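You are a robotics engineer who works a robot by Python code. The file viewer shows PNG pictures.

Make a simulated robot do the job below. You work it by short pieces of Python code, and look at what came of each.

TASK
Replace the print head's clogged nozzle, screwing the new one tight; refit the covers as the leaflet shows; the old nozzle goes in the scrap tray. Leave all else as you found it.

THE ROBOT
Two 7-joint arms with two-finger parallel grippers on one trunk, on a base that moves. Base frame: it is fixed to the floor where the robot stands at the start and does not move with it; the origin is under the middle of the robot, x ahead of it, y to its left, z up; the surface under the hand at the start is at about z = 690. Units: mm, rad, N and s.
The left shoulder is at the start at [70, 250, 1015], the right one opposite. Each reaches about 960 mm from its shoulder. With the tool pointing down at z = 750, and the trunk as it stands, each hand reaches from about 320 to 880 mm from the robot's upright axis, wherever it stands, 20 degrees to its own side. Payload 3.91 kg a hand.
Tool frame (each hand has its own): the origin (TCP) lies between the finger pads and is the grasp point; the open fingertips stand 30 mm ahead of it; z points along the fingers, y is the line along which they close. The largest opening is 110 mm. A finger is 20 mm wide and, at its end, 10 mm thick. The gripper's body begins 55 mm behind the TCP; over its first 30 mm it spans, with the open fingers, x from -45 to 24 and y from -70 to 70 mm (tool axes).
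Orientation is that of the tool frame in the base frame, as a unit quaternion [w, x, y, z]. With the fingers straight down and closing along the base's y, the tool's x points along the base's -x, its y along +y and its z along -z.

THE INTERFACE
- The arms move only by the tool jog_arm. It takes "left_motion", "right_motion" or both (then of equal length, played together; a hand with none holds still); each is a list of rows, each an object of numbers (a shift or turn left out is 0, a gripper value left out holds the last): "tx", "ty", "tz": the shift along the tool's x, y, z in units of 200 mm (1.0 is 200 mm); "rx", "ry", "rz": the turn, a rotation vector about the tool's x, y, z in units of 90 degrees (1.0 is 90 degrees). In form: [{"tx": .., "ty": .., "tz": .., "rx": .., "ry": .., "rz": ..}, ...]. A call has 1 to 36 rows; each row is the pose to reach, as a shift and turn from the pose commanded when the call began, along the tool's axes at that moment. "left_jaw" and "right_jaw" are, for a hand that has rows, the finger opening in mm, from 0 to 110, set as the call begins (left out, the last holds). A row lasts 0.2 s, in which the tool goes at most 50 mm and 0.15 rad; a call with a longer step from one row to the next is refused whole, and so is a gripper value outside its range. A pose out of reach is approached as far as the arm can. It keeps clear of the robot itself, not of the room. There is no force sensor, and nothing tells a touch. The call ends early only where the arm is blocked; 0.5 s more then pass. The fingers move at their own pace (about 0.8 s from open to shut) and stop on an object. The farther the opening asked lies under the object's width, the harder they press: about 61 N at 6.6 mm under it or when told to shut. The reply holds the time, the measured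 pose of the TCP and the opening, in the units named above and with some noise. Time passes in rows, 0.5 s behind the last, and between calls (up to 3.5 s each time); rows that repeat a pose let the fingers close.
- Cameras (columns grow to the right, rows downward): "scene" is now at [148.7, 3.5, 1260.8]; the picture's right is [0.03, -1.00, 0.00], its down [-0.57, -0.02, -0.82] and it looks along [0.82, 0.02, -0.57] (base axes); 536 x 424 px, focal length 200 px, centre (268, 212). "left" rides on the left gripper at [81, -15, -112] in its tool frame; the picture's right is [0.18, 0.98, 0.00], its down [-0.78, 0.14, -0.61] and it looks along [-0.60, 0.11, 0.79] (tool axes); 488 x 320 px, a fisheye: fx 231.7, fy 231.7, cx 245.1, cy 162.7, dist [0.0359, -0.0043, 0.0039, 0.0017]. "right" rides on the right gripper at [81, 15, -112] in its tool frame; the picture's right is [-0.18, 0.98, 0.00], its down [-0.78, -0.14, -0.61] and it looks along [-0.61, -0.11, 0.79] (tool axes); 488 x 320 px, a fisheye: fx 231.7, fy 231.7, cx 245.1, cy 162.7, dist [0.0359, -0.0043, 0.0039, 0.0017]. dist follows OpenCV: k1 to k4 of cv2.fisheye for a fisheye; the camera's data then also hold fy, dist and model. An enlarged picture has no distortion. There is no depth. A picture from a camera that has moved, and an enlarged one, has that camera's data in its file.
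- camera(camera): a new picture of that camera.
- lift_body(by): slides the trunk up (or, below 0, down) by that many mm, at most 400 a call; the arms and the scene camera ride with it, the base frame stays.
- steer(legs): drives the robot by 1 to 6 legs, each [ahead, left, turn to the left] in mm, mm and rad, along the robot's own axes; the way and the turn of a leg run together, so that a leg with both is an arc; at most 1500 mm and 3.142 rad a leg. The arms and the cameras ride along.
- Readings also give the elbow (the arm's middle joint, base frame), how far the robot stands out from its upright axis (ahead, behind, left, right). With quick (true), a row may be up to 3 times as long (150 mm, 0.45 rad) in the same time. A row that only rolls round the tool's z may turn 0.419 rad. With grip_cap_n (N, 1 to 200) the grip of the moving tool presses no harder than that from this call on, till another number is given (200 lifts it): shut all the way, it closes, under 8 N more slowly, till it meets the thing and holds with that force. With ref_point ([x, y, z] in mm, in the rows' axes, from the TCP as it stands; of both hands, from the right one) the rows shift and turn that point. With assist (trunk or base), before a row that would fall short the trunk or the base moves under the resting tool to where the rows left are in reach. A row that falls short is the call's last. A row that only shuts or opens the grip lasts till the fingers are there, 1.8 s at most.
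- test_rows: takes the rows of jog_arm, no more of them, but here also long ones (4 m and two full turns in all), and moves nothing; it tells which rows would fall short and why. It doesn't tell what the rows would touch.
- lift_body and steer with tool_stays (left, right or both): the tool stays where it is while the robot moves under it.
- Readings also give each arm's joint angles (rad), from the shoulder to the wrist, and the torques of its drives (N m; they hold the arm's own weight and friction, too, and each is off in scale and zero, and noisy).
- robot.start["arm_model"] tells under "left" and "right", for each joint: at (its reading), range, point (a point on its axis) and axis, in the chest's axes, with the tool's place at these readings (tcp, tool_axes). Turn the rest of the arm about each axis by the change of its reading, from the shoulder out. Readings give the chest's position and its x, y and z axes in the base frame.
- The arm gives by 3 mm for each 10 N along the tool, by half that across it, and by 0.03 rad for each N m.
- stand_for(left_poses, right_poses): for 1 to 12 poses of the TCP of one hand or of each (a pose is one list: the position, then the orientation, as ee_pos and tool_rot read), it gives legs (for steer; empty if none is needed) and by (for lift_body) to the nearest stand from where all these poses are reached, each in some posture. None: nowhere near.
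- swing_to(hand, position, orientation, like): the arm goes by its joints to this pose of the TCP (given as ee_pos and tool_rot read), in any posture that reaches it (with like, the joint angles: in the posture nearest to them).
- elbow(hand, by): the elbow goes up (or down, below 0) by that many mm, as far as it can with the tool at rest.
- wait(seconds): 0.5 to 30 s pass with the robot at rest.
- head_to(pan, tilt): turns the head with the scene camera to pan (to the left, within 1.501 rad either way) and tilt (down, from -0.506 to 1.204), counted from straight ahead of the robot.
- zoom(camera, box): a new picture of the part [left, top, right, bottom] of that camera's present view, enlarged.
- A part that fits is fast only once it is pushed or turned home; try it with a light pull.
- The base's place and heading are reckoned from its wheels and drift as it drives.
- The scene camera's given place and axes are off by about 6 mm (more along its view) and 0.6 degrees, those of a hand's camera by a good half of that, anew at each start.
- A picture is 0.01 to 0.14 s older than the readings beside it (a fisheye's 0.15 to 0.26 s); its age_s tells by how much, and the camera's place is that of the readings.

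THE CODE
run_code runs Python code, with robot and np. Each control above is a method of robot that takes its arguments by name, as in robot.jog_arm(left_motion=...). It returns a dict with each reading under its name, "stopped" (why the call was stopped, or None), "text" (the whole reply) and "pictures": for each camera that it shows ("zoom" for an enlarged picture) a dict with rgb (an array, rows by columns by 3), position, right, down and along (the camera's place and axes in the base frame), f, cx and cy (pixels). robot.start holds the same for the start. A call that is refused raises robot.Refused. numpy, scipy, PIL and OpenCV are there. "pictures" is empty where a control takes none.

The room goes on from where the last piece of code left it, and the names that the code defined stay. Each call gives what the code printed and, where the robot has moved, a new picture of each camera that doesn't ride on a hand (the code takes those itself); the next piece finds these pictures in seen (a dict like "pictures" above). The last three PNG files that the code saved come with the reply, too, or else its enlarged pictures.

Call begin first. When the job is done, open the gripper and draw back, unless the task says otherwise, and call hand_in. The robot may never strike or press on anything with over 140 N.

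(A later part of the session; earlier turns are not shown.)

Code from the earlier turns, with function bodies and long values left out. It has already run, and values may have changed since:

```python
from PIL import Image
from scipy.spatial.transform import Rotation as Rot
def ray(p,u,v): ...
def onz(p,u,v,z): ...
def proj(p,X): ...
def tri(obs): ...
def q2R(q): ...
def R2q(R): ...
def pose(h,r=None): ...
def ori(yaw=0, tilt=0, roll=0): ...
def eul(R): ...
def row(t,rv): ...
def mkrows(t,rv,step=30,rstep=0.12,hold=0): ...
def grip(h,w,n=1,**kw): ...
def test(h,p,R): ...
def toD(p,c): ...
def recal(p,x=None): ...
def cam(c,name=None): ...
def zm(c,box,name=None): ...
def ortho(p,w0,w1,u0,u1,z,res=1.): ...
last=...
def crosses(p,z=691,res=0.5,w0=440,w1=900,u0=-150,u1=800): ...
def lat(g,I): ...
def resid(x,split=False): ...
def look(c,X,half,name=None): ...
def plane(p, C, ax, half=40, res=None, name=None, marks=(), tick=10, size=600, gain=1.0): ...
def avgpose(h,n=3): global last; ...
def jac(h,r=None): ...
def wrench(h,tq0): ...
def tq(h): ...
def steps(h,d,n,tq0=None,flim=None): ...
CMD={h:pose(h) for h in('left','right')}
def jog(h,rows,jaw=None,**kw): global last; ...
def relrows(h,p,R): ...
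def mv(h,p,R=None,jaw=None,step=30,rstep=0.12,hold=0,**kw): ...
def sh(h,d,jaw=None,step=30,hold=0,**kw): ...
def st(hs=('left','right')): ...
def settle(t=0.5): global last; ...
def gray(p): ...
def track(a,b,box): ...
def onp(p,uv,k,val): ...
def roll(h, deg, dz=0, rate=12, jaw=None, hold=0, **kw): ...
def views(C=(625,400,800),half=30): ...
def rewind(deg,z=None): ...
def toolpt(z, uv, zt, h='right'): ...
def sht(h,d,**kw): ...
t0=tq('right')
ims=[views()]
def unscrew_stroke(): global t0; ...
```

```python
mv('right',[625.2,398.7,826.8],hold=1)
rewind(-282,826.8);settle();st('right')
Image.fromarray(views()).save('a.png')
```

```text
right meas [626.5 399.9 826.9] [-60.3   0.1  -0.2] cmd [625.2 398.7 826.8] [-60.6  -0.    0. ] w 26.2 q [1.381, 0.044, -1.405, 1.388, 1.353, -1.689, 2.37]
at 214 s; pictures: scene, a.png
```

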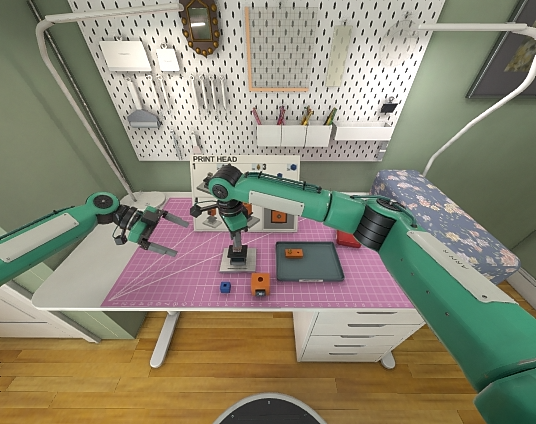

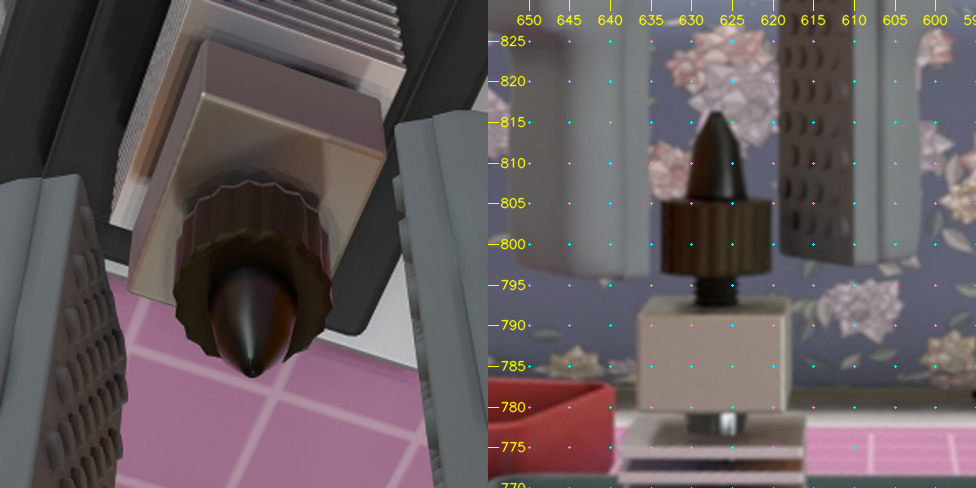

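```python
sht('right',[-0.5,-0.2,0],hold=1)
unscrew_stroke()
```

```text
right meas [626.5 397.4 825.5] [-60.3   0.1  -0.2] cmd [625.3 398.2 826.8] [-60.6  -0.    0. ] w 11.0 q [1.379, 0.047, -1.405, 1.391, 1.351, -1.689, 2.37]
[ 1.889  1.653 -0.395 -0.318  0.311 -0.061]
[626.2 397.9 828.1] 828.4 [-13.4   0.2  -0.4] [ 0.44 -0.31 -0.57  0.1   0.04  0.03] 12.2
[625.9 397.9 827.6] 828.6 [33.7 -0.   0. ] [ 2.7   1.35  0.26 -0.69  0.62 -0.05] 12.2
[625.7 397.6 825. ] 828.7 [80.5 -0.4 -0. ] [ 2.64  0.37  0.47 -0.21  0.47 -0.08] 12.2
[625.9 398.8 828.4] 828.9 [127.6  -0.1   0.3] [ 3.58  0.4  -0.25 -0.3   0.63 -0.04] 12.2
[626.1 398.7 828. ] 829.0 [174.3   0.4   0.4] [ 4.68  2.63  0.22 -0.73  0.97 -0.02] 12.2
[626.4 398.5 828.2] 829.2 [-138.7    0.4    0.4] [ 5.62  2.43 -0.18 -0.63  1.07 -0.02] 12.2
1 [625.3 397.3 828.9] lag [-1.1 -1.3 -0.3] [-138.6    0.1   -0.1] F [4.2 1.1 0. ] [-0.23  0.71 -0.04] 12.2
2 [625.6 397.6 829.9] lag [-0.8 -1.  -0.3] [-138.7    0.1   -0.1] F [3.9 0.8 0.4] [-0.34  0.74 -0.05] 12.2
right meas [625.6 397.5 830. ] [-138.7    0.1   -0.1] cmd [625.3 398.2 831.2] [-138.6   -0.     0. ] w 12.2 q [1.489, 0.061, -1.543, 1.395, 1.487, -1.576, -2.529]
at 227 s; pictures: scene, a.png
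```

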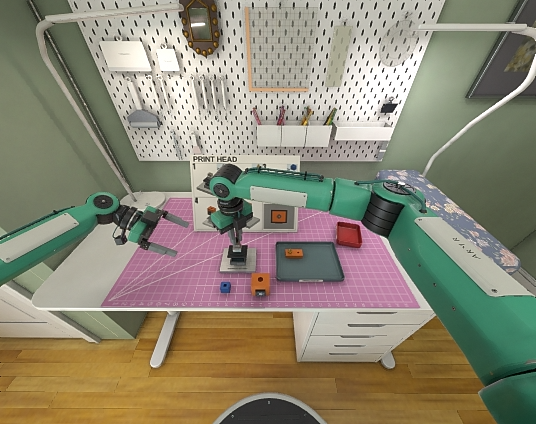

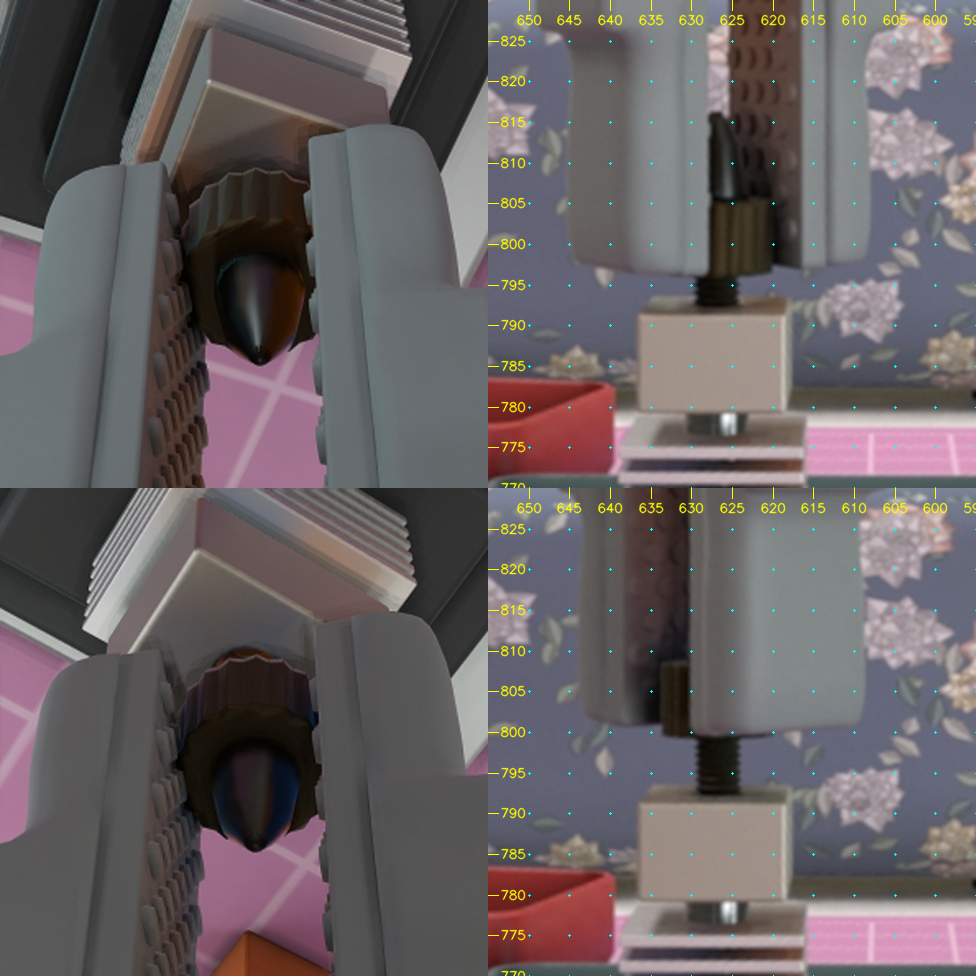

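```python
steps('right',[0,0,2],4,tq0=t0,flim=6)
settle();ims=[views()]
sh('right',[0,0,15],step=5)
roll('right',-222,rate=15);settle();st('right')
ims.append(views((625,400,810),40))
Image.fromarray(np.vstack(ims)).save('a.png')
H1=look('right',[626,399,792],30,'b.png')
```

```text
1 [625.5 396.9 831.7] lag [-0.1 -0.6 -0.3] [-138.7    0.1   -0.1] F [4.2 1.1 0.8] [-0.39  0.82 -0.03] 12.2
2 [625.8 396.7 833.5] lag [ 0.2 -0.8 -0.5] [-138.7    0.1   -0.1] F [5.5 1.6 0.1] [-0.48  1.06 -0.04] 12.2
3 [625.7 397.4 835.8] lag [ 0.  -0.1 -0.2] [-138.7    0.1   -0.1] F [4.3 1.  0.7] [-0.35  0.79 -0.02] 12.2
4 [626.2 397.5 838. ] lag [ 0.5 -0.   0. ] [-138.7    0.1   -0.1] F [ 3.1 -0.3  0.8] [-0.12  0.62 -0.04] 12.2
right meas [626.5 398.7 853.2] [-0.4  0.2 -0.3] cmd [625.3 398.2 854.2] [-0.6 -0.   0. ] w 12.2 q [1.442, 0.049, -1.419, 1.395, 1.412, -1.693, 1.335]
at 235 s; pictures: scene, a.png, b.png
```

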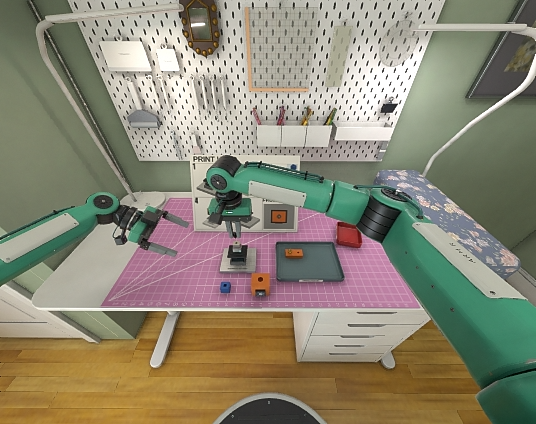

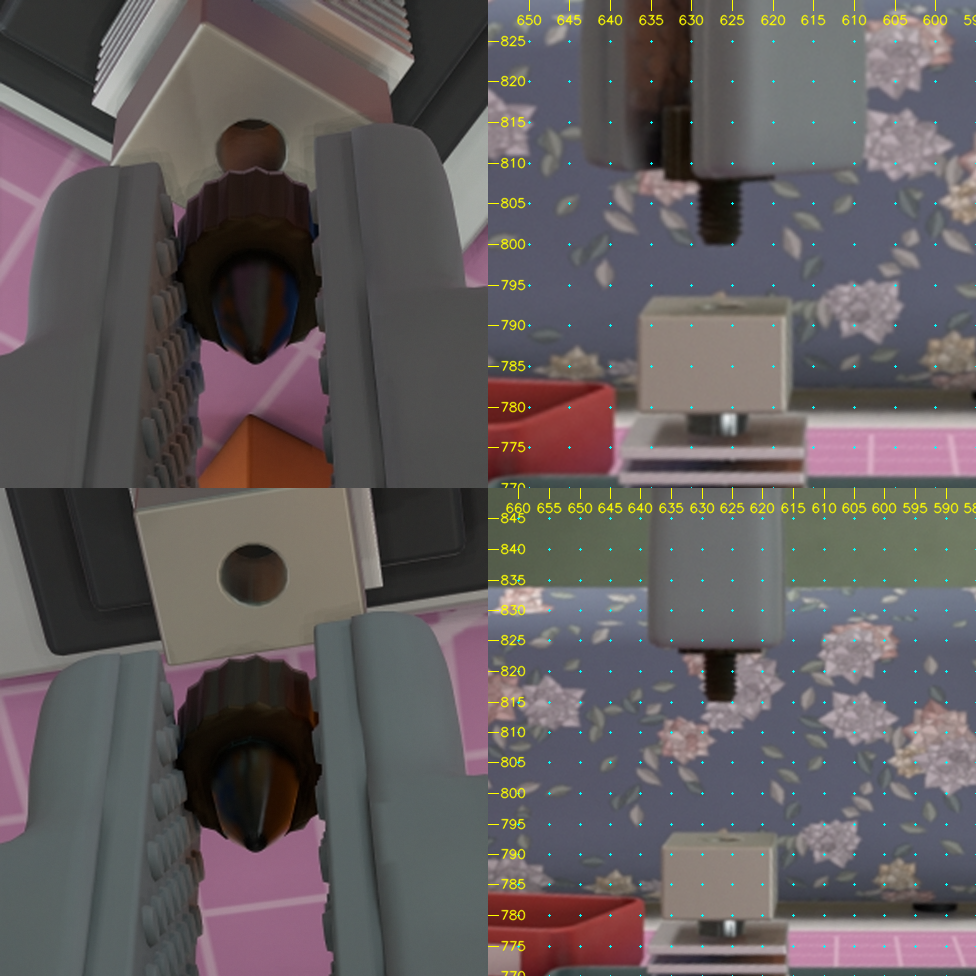

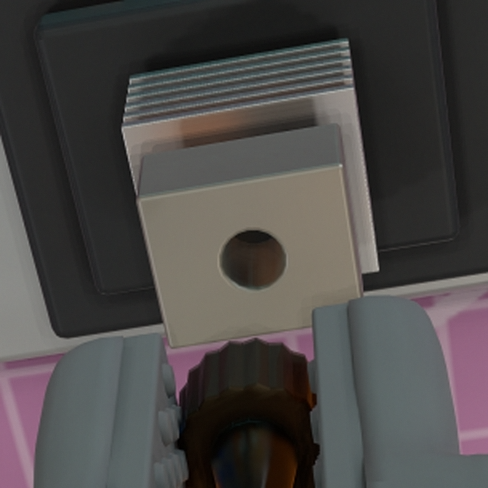

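```python
mv('right',[640,60,860],step=35)
mv('right',[735,-15,810],step=25,hold=1);settle();st('right')
p=cam('right','a.png')
z=look('right',[742,-20,705],70)
plane(z,[742,-20,720],'z',80,name='b.png',tick=20);print(last['right_elbow'])
```

```text
right meas [735.5 -15.6 809.1] [-0.4 -0.1 -0.2] cmd [735. -15. 810.] [-0.6 -0.   0. ] w 12.2 q [1.382, 0.749, -1.391, 1.381, 1.422, -1.595, 0.625]
[316.2, -345.9, 996.8]
at 240 s; pictures: scene, a.png, b.png
```

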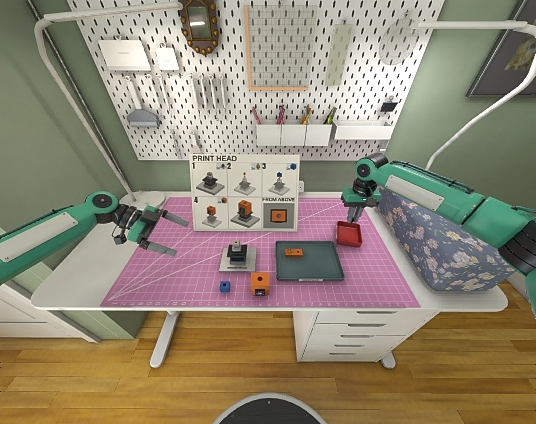

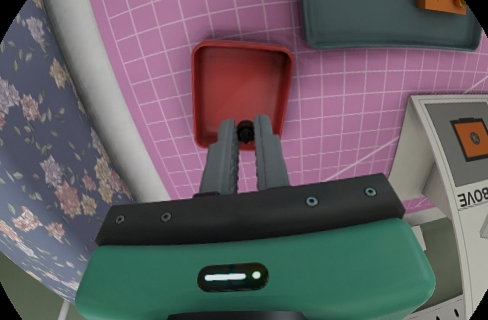

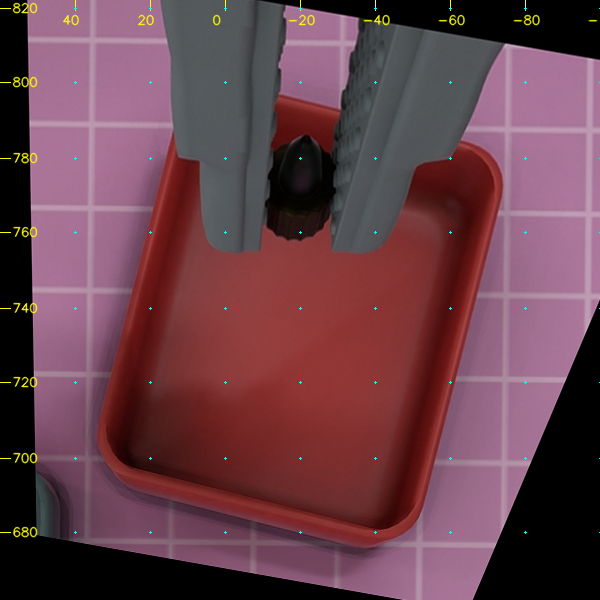

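```python
mv('right',[738,-20,742],ori(-12),step=15,hold=1)
steps('right',[0,0,-1.5],4,flim=3.5)
grip('right',30,n=4);settle()
sh('right',[0,0,70],step=15);settle()
z=look('right',[740,-20,700],70,'a.png')
mv('right',[630,215,800],ori(0),step=30,hold=1);settle();st('right')
N1=look('right',[651,222,720],40,'b.png')
```

```text
1 [739.7 -19.2 739.9] lag [ 2.  -1.1 -0.5] [-11.9  -0.1  -0.4] F [1.3 0.3 0.2] [ 0.01  0.29 -0.  ] 12.2
2 [739.3 -19.  737.6] lag [ 1.6 -0.9 -1.3] [-11.9  -0.1  -0.4] F [ 3.1  0.8 -0.3] [-0.17  0.64  0.01] 12.2
3 [740.  -18.8 737.4] lag [ 2.3 -0.7  0. ] [-11.9  -0.1  -0.4] F [1.6 0.7 0.4] [-0.18  0.44 -0.  ] 12.2
4 [739.5 -19.3 736.6] lag [ 1.9 -1.2  0.7] [-11.8  -0.2  -0.3] F [ 2.7 -0.3 -1.8] [-0.05  0.73 -0.02] 12.2
right meas [633.5 215.4 798.9] [ 0.  -0.1 -0. ] cmd [630. 215. 800.] [ 0. -0. -0.] w 30.1 q [1.344, 0.478, -1.422, 1.686, 1.372, -1.632, 1.185]
at 250 s; pictures: scene, a.png, b.png
```

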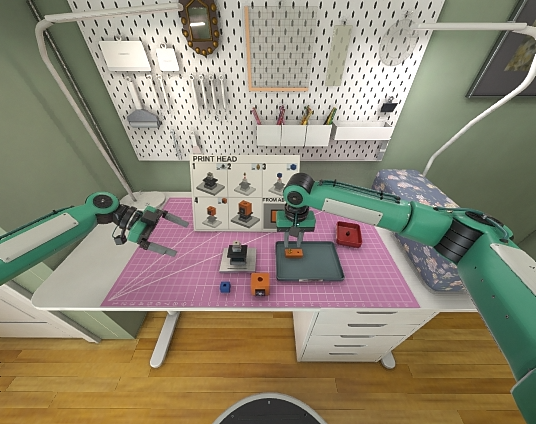

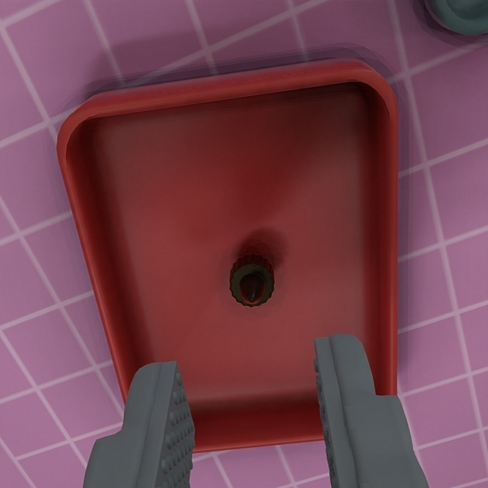

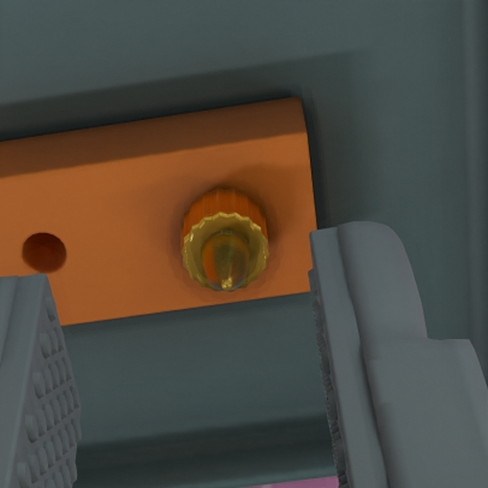

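```python
print(onz(N1,228,284,728),onz(N1,44,252,709))
mv('right',[655,235,775],ori(60),hold=1);settle();st('right')
N2=look('right',[651,222,720],40,'a.png')
mv('right',[655,205,775],ori(-60),hold=1);settle();st('right')
N3=look('right',[651,222,720],40,'b.png')
```

```text
[652.059 219.193 728.   ] [650.94  188.448 709.   ]
right meas [657.7 235.9 775.2] [60.1 -0.3  0.1] cmd [655. 235. 775.] [60. -0.  0.] w 30.1 q [1.354, 0.405, -1.489, 1.557, 1.374, -1.566, 0.099]
right meas [657.2 205.2 774.9] [-60.    0.1  -0.2] cmd [655. 205. 775.] [-60.  -0.   0.] w 30.1 q [1.264, 0.461, -1.361, 1.6, 1.295, -1.648, 2.147]
at 258 s; pictures: scene, a.png, b.png
```

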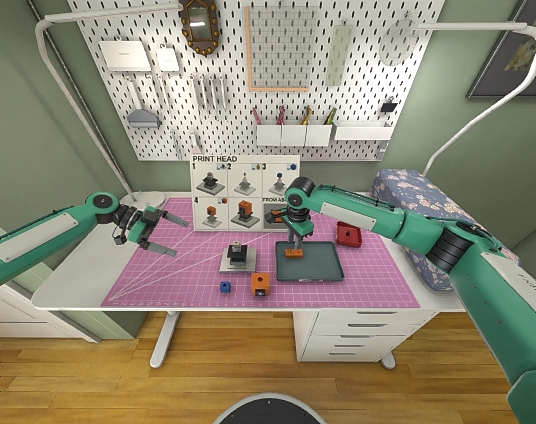

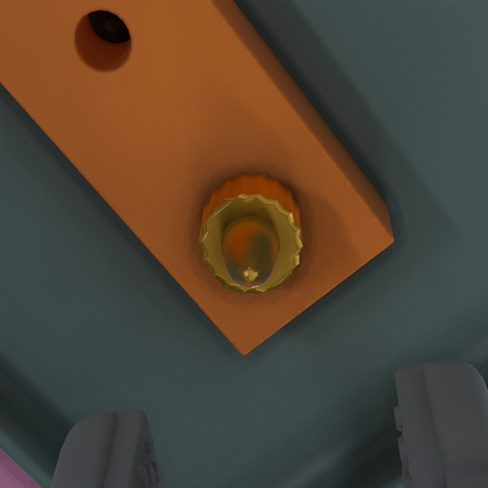

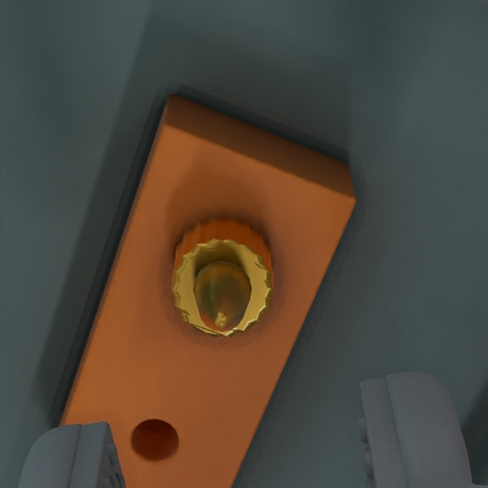

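```python
print('tip',tri([(N1,228,284),(N2,250,274),(N3,221,321)]))
print('collartop',tri([(N1,225,251),(N2,251,244),(N3,222,287)]))
print('hole',tri([(N1,44,252),(N2,103,40),(N3,155,439)]))
LSIDE=(CMD['left'][0].copy(),CMD['left'][1].copy())
mv('left',[700,590,800],ori(-97,62));settle();st('left')
L=look('left',[651,220,725],40,'a.png');cam('left','b.png');
```

```text
tip (array([648.31 , 219.338, 735.303]), array([0.247, 0.37 , 0.523]))
collartop (array([648.312, 219.324, 724.508]), array([0.168, 0.287, 0.45 ]))
hole (array([648.087, 189.68 , 715.197]), array([0.085, 0.367, 0.438]))
left meas [699.8 590.4 798.1] [-96.3  61.9  -0.8] cmd [700. 590. 800.] [-97.  62.   0.] w 110.1 q [1.033, 0.866, -1.084, 1.215, 2.314, -1.407, -1.55]
at 259 s; pictures: scene, a.png, b.png
```

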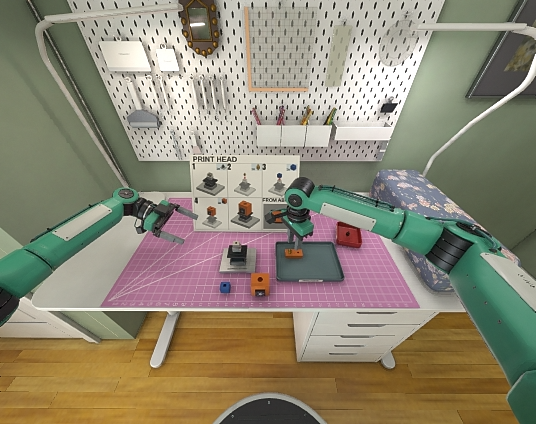

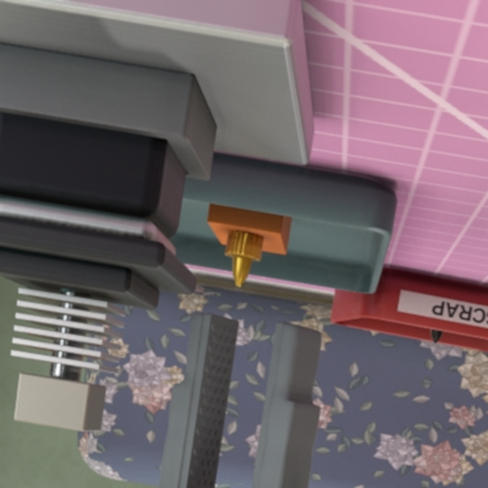

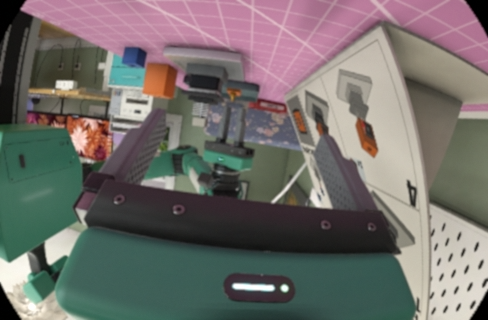

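```python
mv('right',[646,219,775],ori(0));roll('right',85,rate=15)
mv('right',[646,219,748.5],jaw=26,step=8,hold=1);settle();st('right')
Image.fromarray(views((648,219.3,725),30)).save('a.png')
```

```text
right meas [648.4 219.1 747.3] [84.7 -0.2  0.3] cmd [646.  219.  748.5] [85. -0.  0.] w 26.2 q [1.342, 0.447, -1.546, 1.593, 1.361, -1.504, -0.328]
at 265 s; pictures: scene, a.png
```

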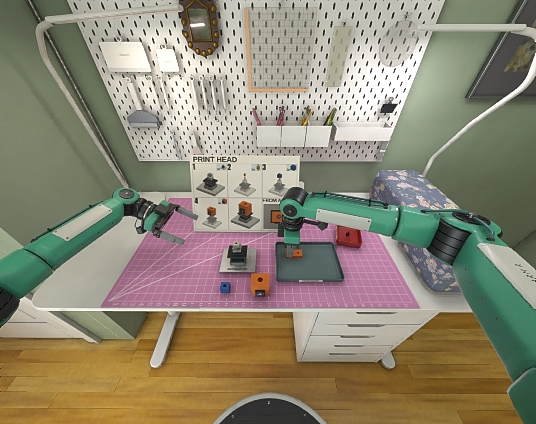

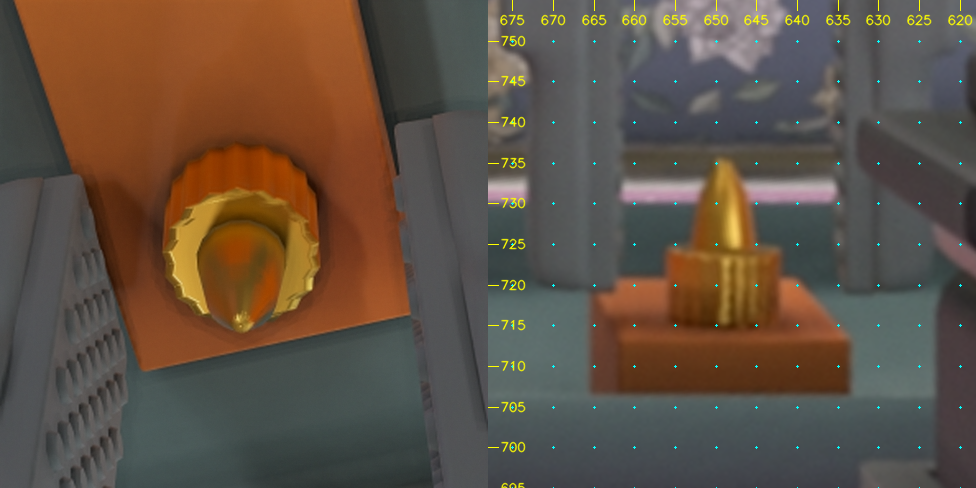

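```python
sht('right',[1.0,-1.0,3.0],step=2,hold=1);settle();st('right')
Image.fromarray(views((648,219.3,725),30)).save('a.png')
```

```text
right meas [648.  218.  744.6] [84.7 -0.2  0.3] cmd [646.9 217.9 745.5] [85. -0.  0.] w 26.2 q [1.337, 0.45, -1.548, 1.595, 1.356, -1.501, -0.33]
at 266 s; pictures: scene, a.png
```

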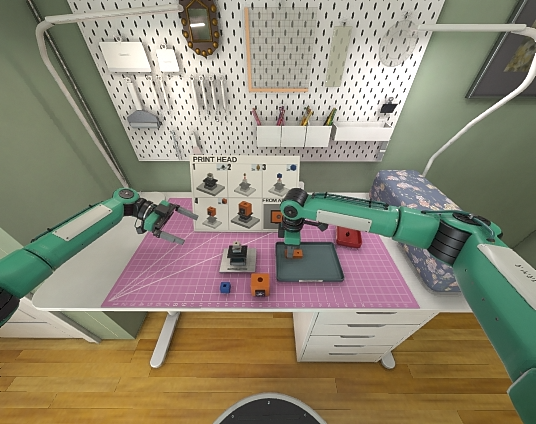

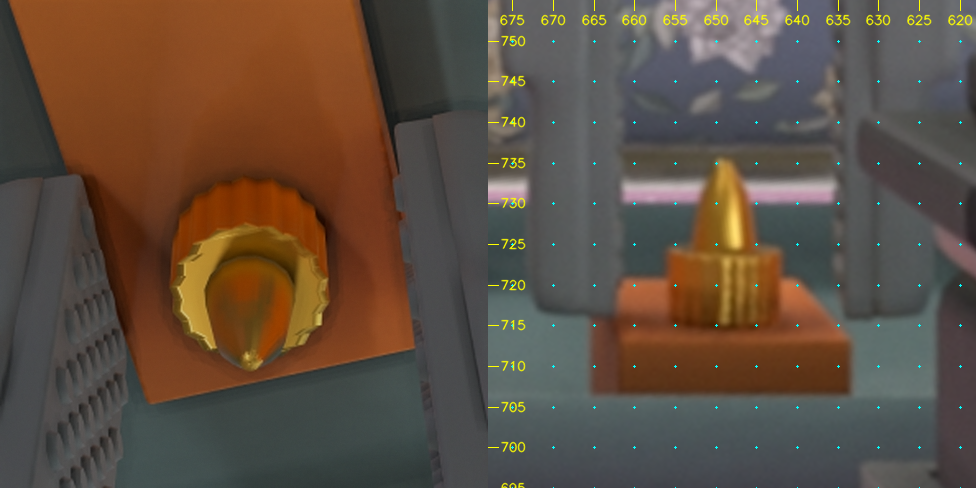

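```python
sht('right',[-0.8,0,0],hold=1);settle()
im0=views((648,219.3,725),30)
t0=tq('right')
grip('right',0,n=6,grip_cap_n=60);settle();st('right')
im1=views((648,219.3,725),30)
steps('right',[0,0,2],6,tq0=t0,flim=6);settle()
im2=views((648,219.3,725),30)
Image.fromarray(np.vstack([im0,im1,im2])).save('a.png')
```

```text
right meas [650.1 219.  745.6] [84.8 -0.4  0.2] cmd [647.  218.7 745.5] [85. -0.  0.] w 11.9 q [1.339, 0.445, -1.548, 1.59, 1.358, -1.503, -0.33]
1 [648.  218.8 745.5] lag [-2.1 -0.2 -2.1] [84.8 -0.3  0.3] F [ 0.1 -0.8  0.9] [ 0.05  0.16 -0.14] 11.9
2 [647.6 218.4 749.6] lag [-2.5 -0.5  0. ] [84.8 -0.4  0.2] F [-0.5 -0.8  0.7] [ 0.05 -0.09 -0.07] 11.9
3 [649.9 219.3 751. ] lag [-0.1  0.4 -0.6] [84.8 -0.3  0.3] F [-0.8 -1.1  1.2] [ 0.18 -0.03 -0.03] 11.9
4 [648.2 218.  751.6] lag [-1.9 -0.9 -2. ] [84.8 -0.3  0.3] F [-0.4 -1.   0.3] [ 0.26 -0.13 -0.02] 11.9
5 [647.5 218.7 753.1] lag [-2.6 -0.2 -2.5] [84.8 -0.3  0.3] F [ 0.3 -1.2  1. ] [0.19 0.22 0.03] 11.9
6 [649.2 218.4 755.4] lag [-0.9 -0.5 -2.2] [84.8 -0.4  0.2] F [-0.7 -0.8  0.9] [ 0.1   0.02 -0.08] 11.9
at 273 s; pictures: scene, a.png
```

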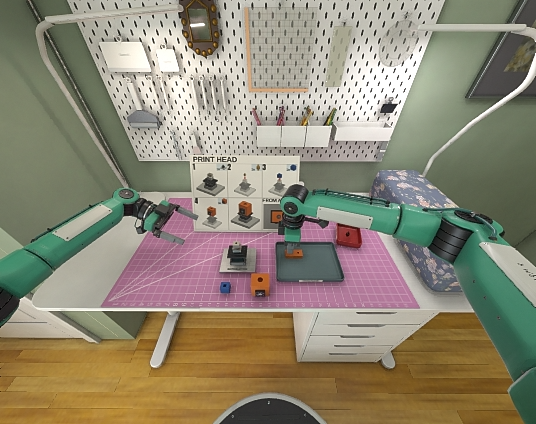

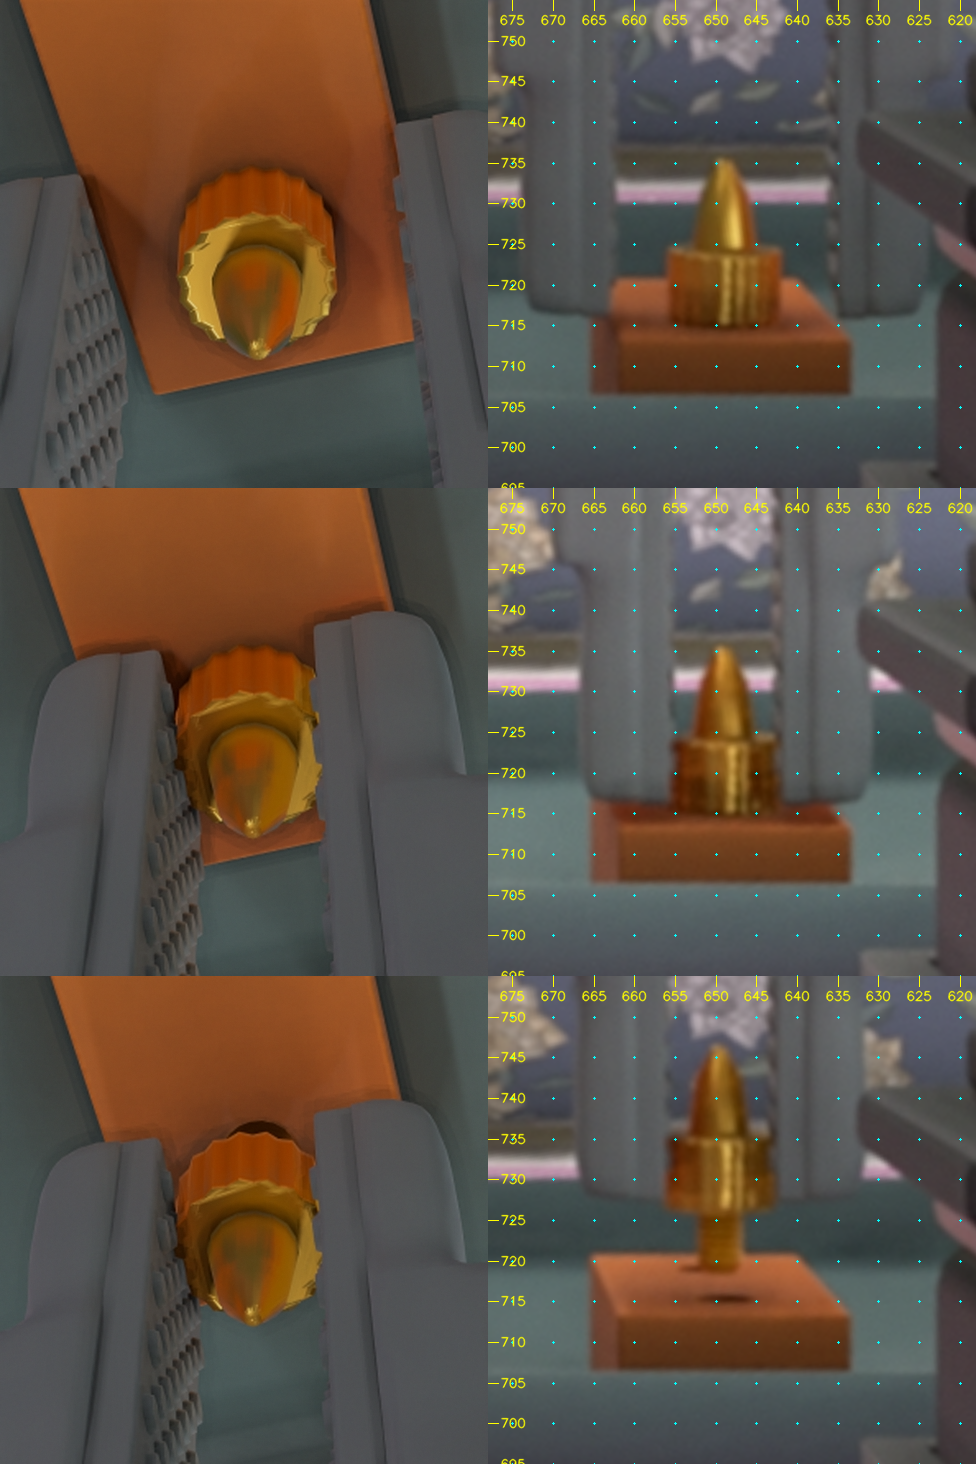

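```python
mv('left',*LSIDE)
mv('right',[647,219,860],step=25)
mv('right',[626,398.3,860],ori(85),step=30)
roll('right',94.4,rate=15)
mv('right',[626.3,398.3,837],step=6,hold=1);settle();st()
Image.fromarray(views()).save('a.png')
```

```text
left meas [625.5 588.9 826.1] [-89.7  55.5  -0.5] cmd [625.  590.  829.6] [-90.   55.4   0. ] w 110.1 q [0.998, 1.11, -1.094, 1.641, 2.244, -1.169, -1.311]
right meas [627.3 398.6 834.8] [179.3   0.3   0.4] cmd [626.3 398.3 837. ] [179.4  -0.    0. ] w 11.9 q [1.496, 0.054, -1.529, 1.386, 1.489, -1.597, -1.799]
at 281 s; pictures: scene, a.png
```

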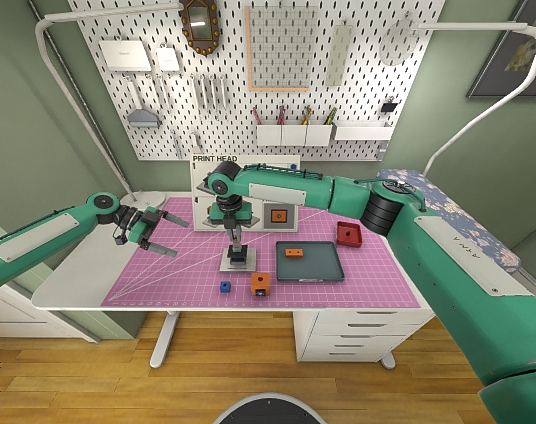

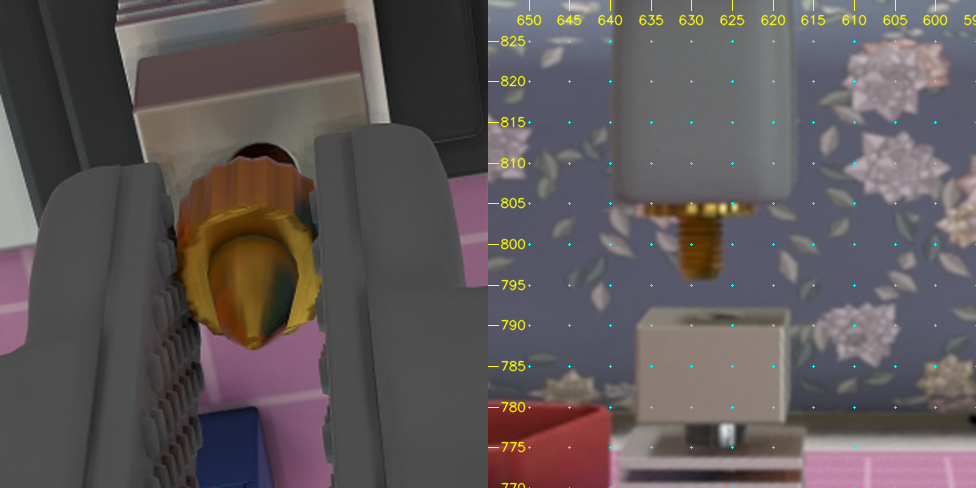

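```python
sh('right',[-1.4,-1.0,0],hold=1);settle();st('right')
im0=views()
sh('right',[0,0,-2.5],hold=1);settle();st('right')
Image.fromarray(np.vstack([im0,views(half=15,C=(627,399,795))])).save('a.png')
```

```text
right meas [626.3 396.9 835.5] [179.2   0.3   0.4] cmd [624.9 397.3 837. ] [179.4  -0.    0. ] w 11.9 q [1.494, 0.059, -1.529, 1.395, 1.489, -1.597, -1.794]
right meas [626.5 398.  832.8] [179.3   0.3   0.4] cmd [624.9 397.3 834.5] [179.4  -0.    0. ] w 11.9 q [1.491, 0.059, -1.531, 1.393, 1.485, -1.593, -1.796]
at 283 s; pictures: scene, a.png
```

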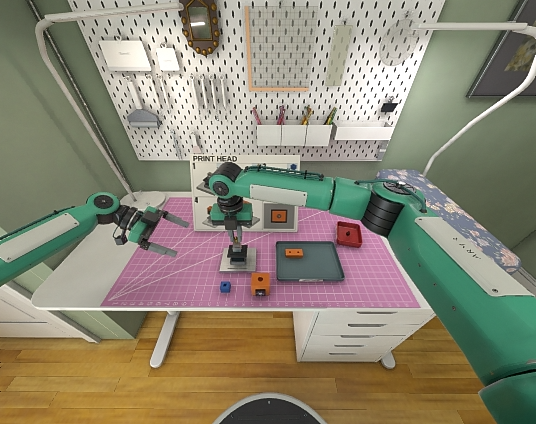

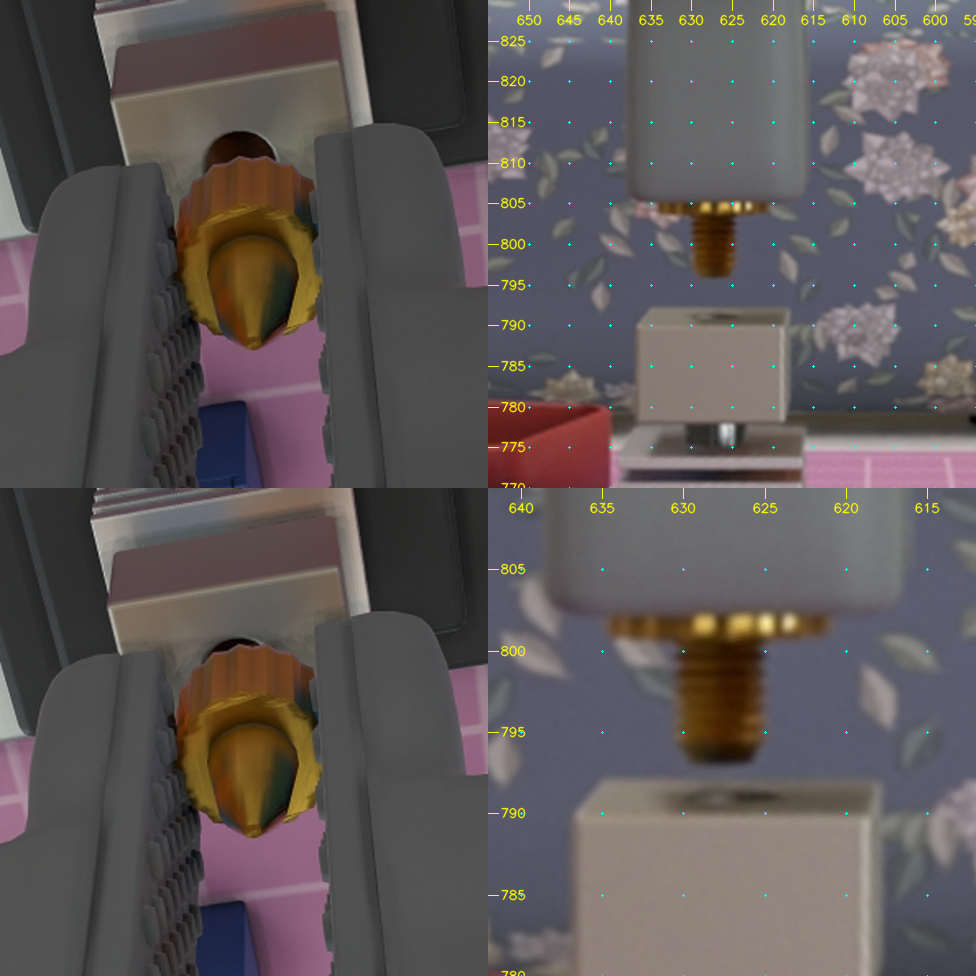

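```python
sh('right',[-0.2,0.8,0],hold=1);settle();st('right')
Image.fromarray(views(half=15,C=(627,399,795))).save('a.png')
```

```text
right meas [626.8 398.8 831.1] [179.3   0.3   0.4] cmd [624.7 398.1 834.5] [179.4  -0.    0. ] w 11.9 q [1.491, 0.058, -1.531, 1.391, 1.485, -1.593, -1.796]
at 284 s; pictures: scene, a.png
```

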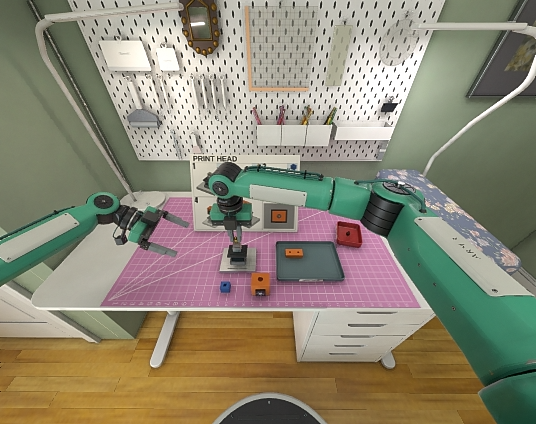

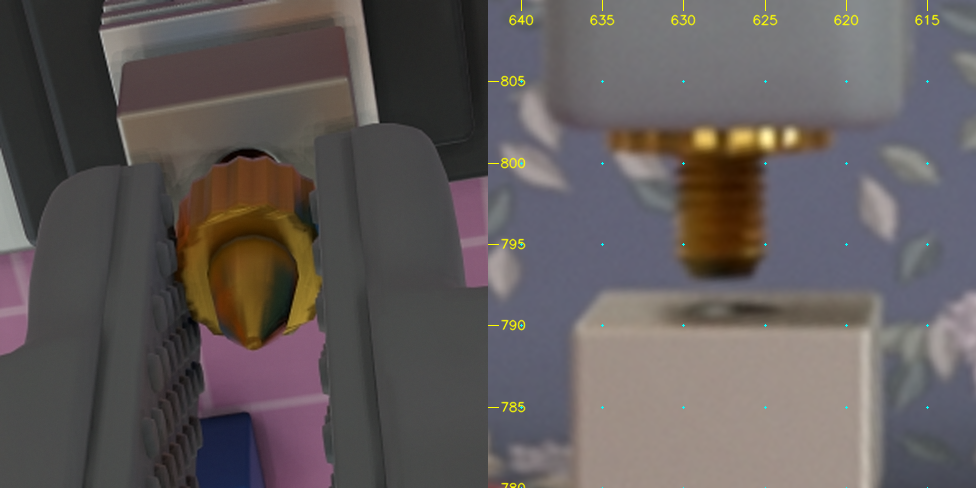

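```python
t0=tq('right')
sh('right',[-0.2,0,0])
steps('right',[0,0,-1],8,tq0=t0,flim=4.5);settle();st('right')
Image.fromarray(views(half=15,C=(627,399,795))).save('a.png')
```

```text
1 [626.8 397.8 831.7] lag [-0.1 -1.   1.6] [179.2   0.3   0.4] F [-1.1 -1.2 -0.5] [ 0.33 -0.3   0.02] 11.9
2 [626.7 397.8 831.7] lag [-0.1 -1.   2.6] [179.3   0.2   0.4] F [-0.5 -0.1 -0.7] [-0.03 -0.08  0.01] 11.9
3 [625.5 397.9 829.6] lag [-1.4 -0.9  1.5] [179.3   0.2   0.3] F [-0.4 -0.5 -0.9] [-0.03 -0.11 -0.02] 11.9
4 [626.5 398.  829.2] lag [-0.3 -0.9  2.1] [179.3   0.3   0.3] F [ 1.6  0.1 -0.1] [-0.28  0.23  0.05] 11.9
5 [625.4 397.8 826.7] lag [-1.4 -1.   0.6] [179.3   0.2   0.3] F [ 0.  -1.4  0.7] [ 0.03 -0.1   0.03] 11.9
6 [625.4 397.8 826.7] lag [-1.4 -1.   1.6] [179.2   0.2   0.3] F [-0.7 -0.  -0.8] [-0.13 -0.25 -0.03] 11.9
7 [625.3 397.8 826.7] lag [-1.5 -1.   2.6] [179.2   0.2   0.3] F [ 1.   1.6 -1.9] [-0.46  0.11  0.02] 11.9
8 [625.3 397.8 826.7] lag [-1.5 -1.   3.6] [179.2   0.2   0.3] F [ 1.6  1.9 -4.7] [-0.34  0.17  0.02] 11.9
right meas [625.3 397.8 826.7] [179.2   0.2   0.3] cmd [624.5 398.1 826.5] [179.4  -0.    0. ] w 11.9 q [1.482, 0.058, -1.534, 1.393, 1.478, -1.587, -1.796]
at 288 s; pictures: scene, a.png
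```

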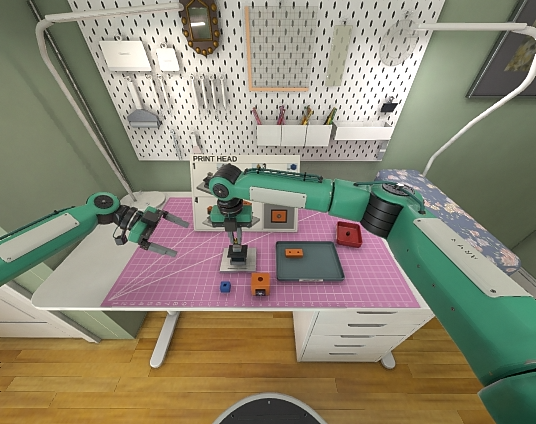

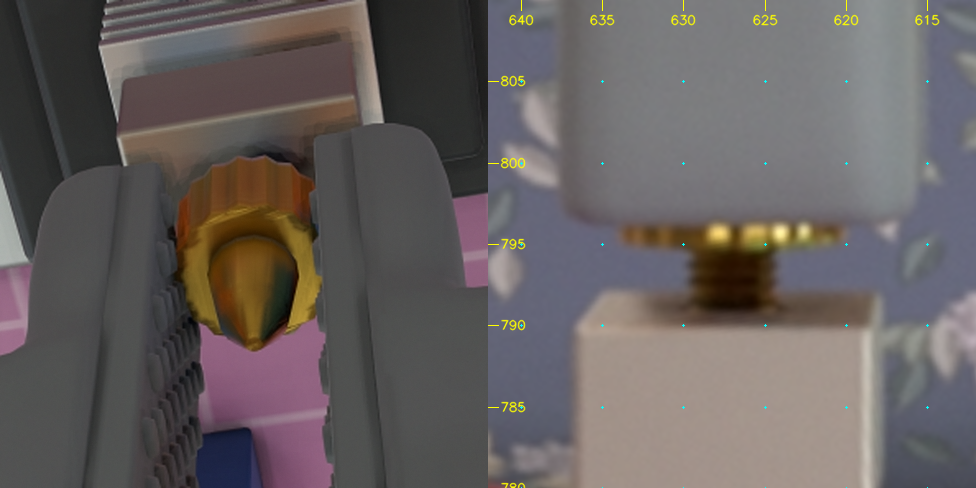

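```python
def roll(h,deg,dz=0,rate=12,jaw=None,hold=0,ecc=(0,0),**kw):
    n=int(np.ceil(abs(deg)/rate)); assert n+hold<=36
    e=np.array([ecc[0],ecc[1],0.]);rows=[]
    for i in range(1,n+1):
        rv=np.array([0,0,-np.radians(deg)*i/n])
        rows.append(row(np.array([0,0,-dz*i/n])+e-Rot.from_rotvec(rv).apply(e),rv))
    return jog(h,rows+rows[-1:]*hold,jaw,**kw)
ims=[]
for i in range(6):
    roll('right',-43,dz=-0.1,rate=6,ecc=(1.1,0));print(pose('right')[0].round(1),CMD['right'][0].round(1),eul(pose('right')[1]).round(1),wrench('right',t0).round(2),last['right_width'])
    if i in(1,3,5): settle();ims.append(views(half=15,C=(627,399,795)))
Image.fromarray(np.vstack(ims)).save('a.png');st('right')
```

```text
[625.5 398.4 826.6] [624.8 398.8 826.4] [136.7  -0.1   0.2] [ 0.71  1.88 -4.91 -0.49  0.23  0.03] 11.9
[626.7 399.8 826.4] [625.5 399.2 826.3] [93.4 -0.3  0.4] [ 2.6   3.28 -3.71 -0.47  0.14 -0.01] 11.9
[627.3 399.5 826.2] [626.3 398.9 826.2] [50.2 -0.3  0.1] [-0.64 -0.51 -4.01  0.48 -0.53  0.  ] 11.9
[628.2 399.4 825.8] [626.7 398.2 826.1] [ 7.5 -0.2 -0.1] [-0.68  1.51 -3.75  0.   -0.59  0.  ] 11.9
[627.2 396.6 826.8] [626.5 397.4 826. ] [-35.3   0.   -0.3] [-1.7   0.61 -3.61  0.09 -0.63  0.  ] 11.9
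[626.8 396.4 826.3] [625.8 397.  825.9] [-78.7   0.1  -0.2] [-1.21  0.98 -3.37 -0.21 -0.67  0.01] 11.9
right meas [626.8 396.4 826.3] [-78.7   0.1  -0.2] cmd [625.8 397.  825.9] [-78.6  -0.    0. ] w 11.9 q [1.325, 0.038, -1.333, 1.389, 1.285, -1.744, 2.669]
at 301 s; pictures: scene, a.png
```

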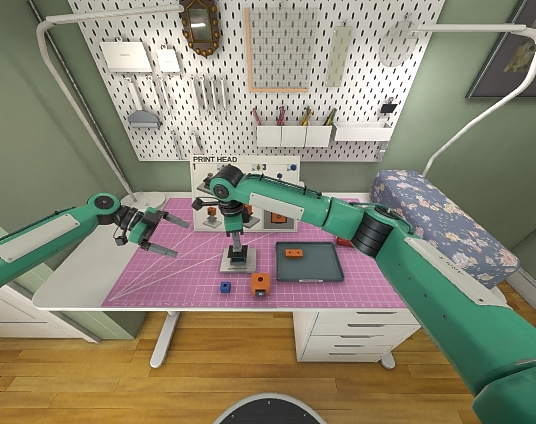

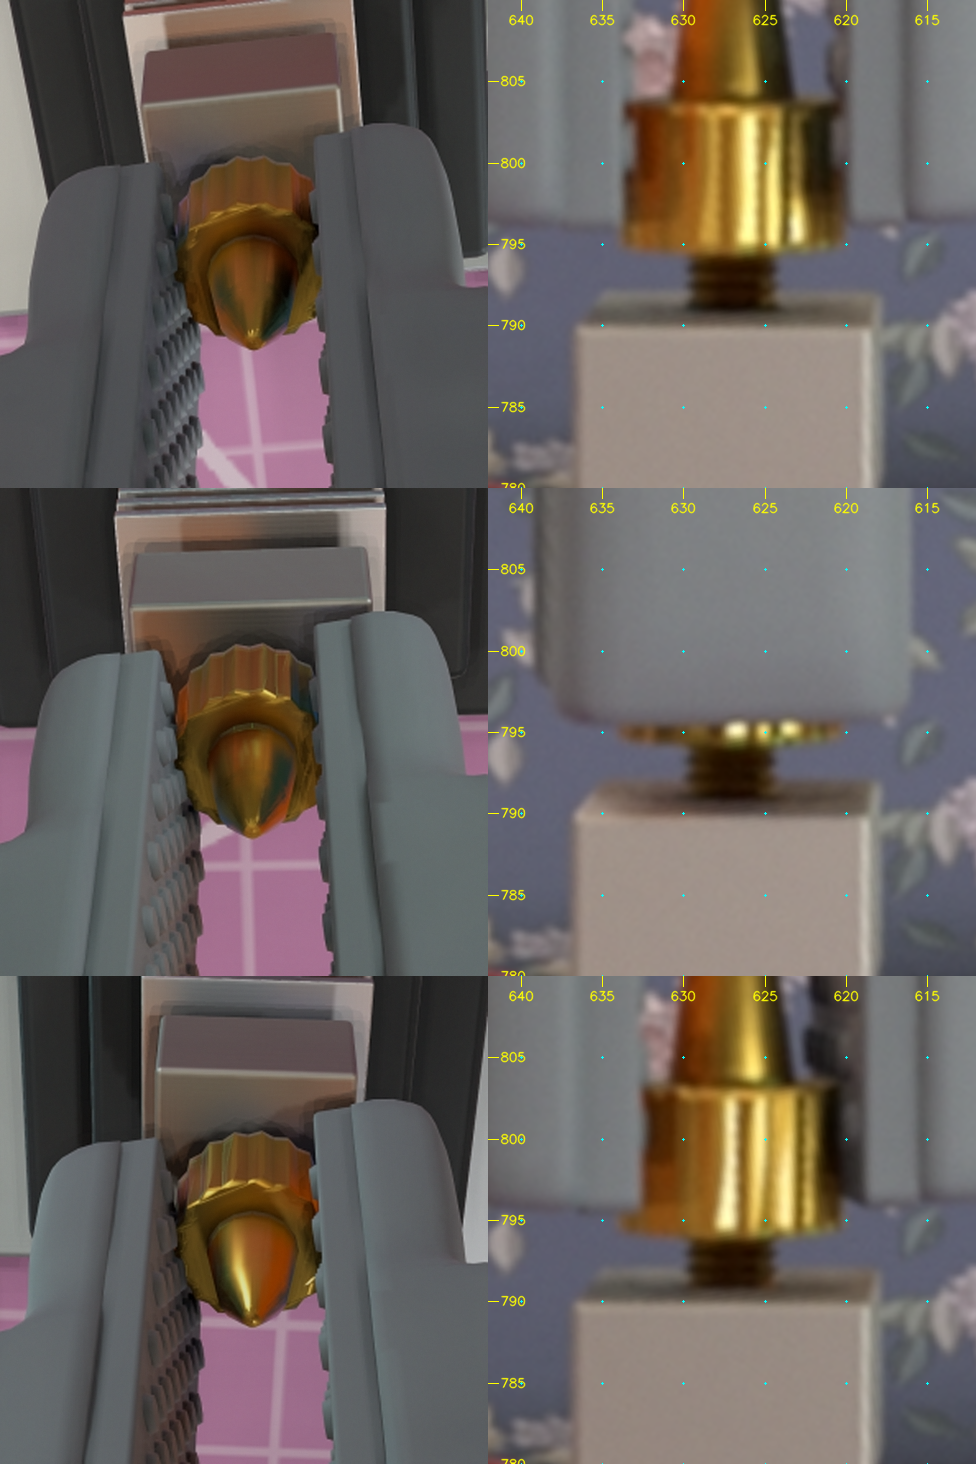

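```python
z0=pose('right')[0][2]
steps('right',[0,0,1],5,tq0=t0,flim=3.5);settle()
im0=views(half=15,C=(627,399,795))
held=pose('right')[0][2]-z0<1.5;print(held)
Image.fromarray(im0).save('a.png')
if held:
    mv('right',[625.6,398.1,827.0],hold=1)
    rewind(288,826.3);settle();st('right')
    Image.fromarray(np.vstack([im0,views()])).save('a.png')
```

```text
1 [626.8 396.4 826.3] lag [ 0.  0. -1.] [-78.7   0.1  -0.2] F [-2.2  0.3 -4.3] [ 0.14 -0.95  0.02] 11.9
True
right meas [626.8 397.5 824.4] [-150.6    0.     0.3] cmd [625.6 398.1 826.3] [-150.6   -0.     0. ] w 26.2 q [1.491, 0.058, -1.55, 1.393, 1.484, -1.576, -2.32]
at 308 s; pictures: scene, a.png
```

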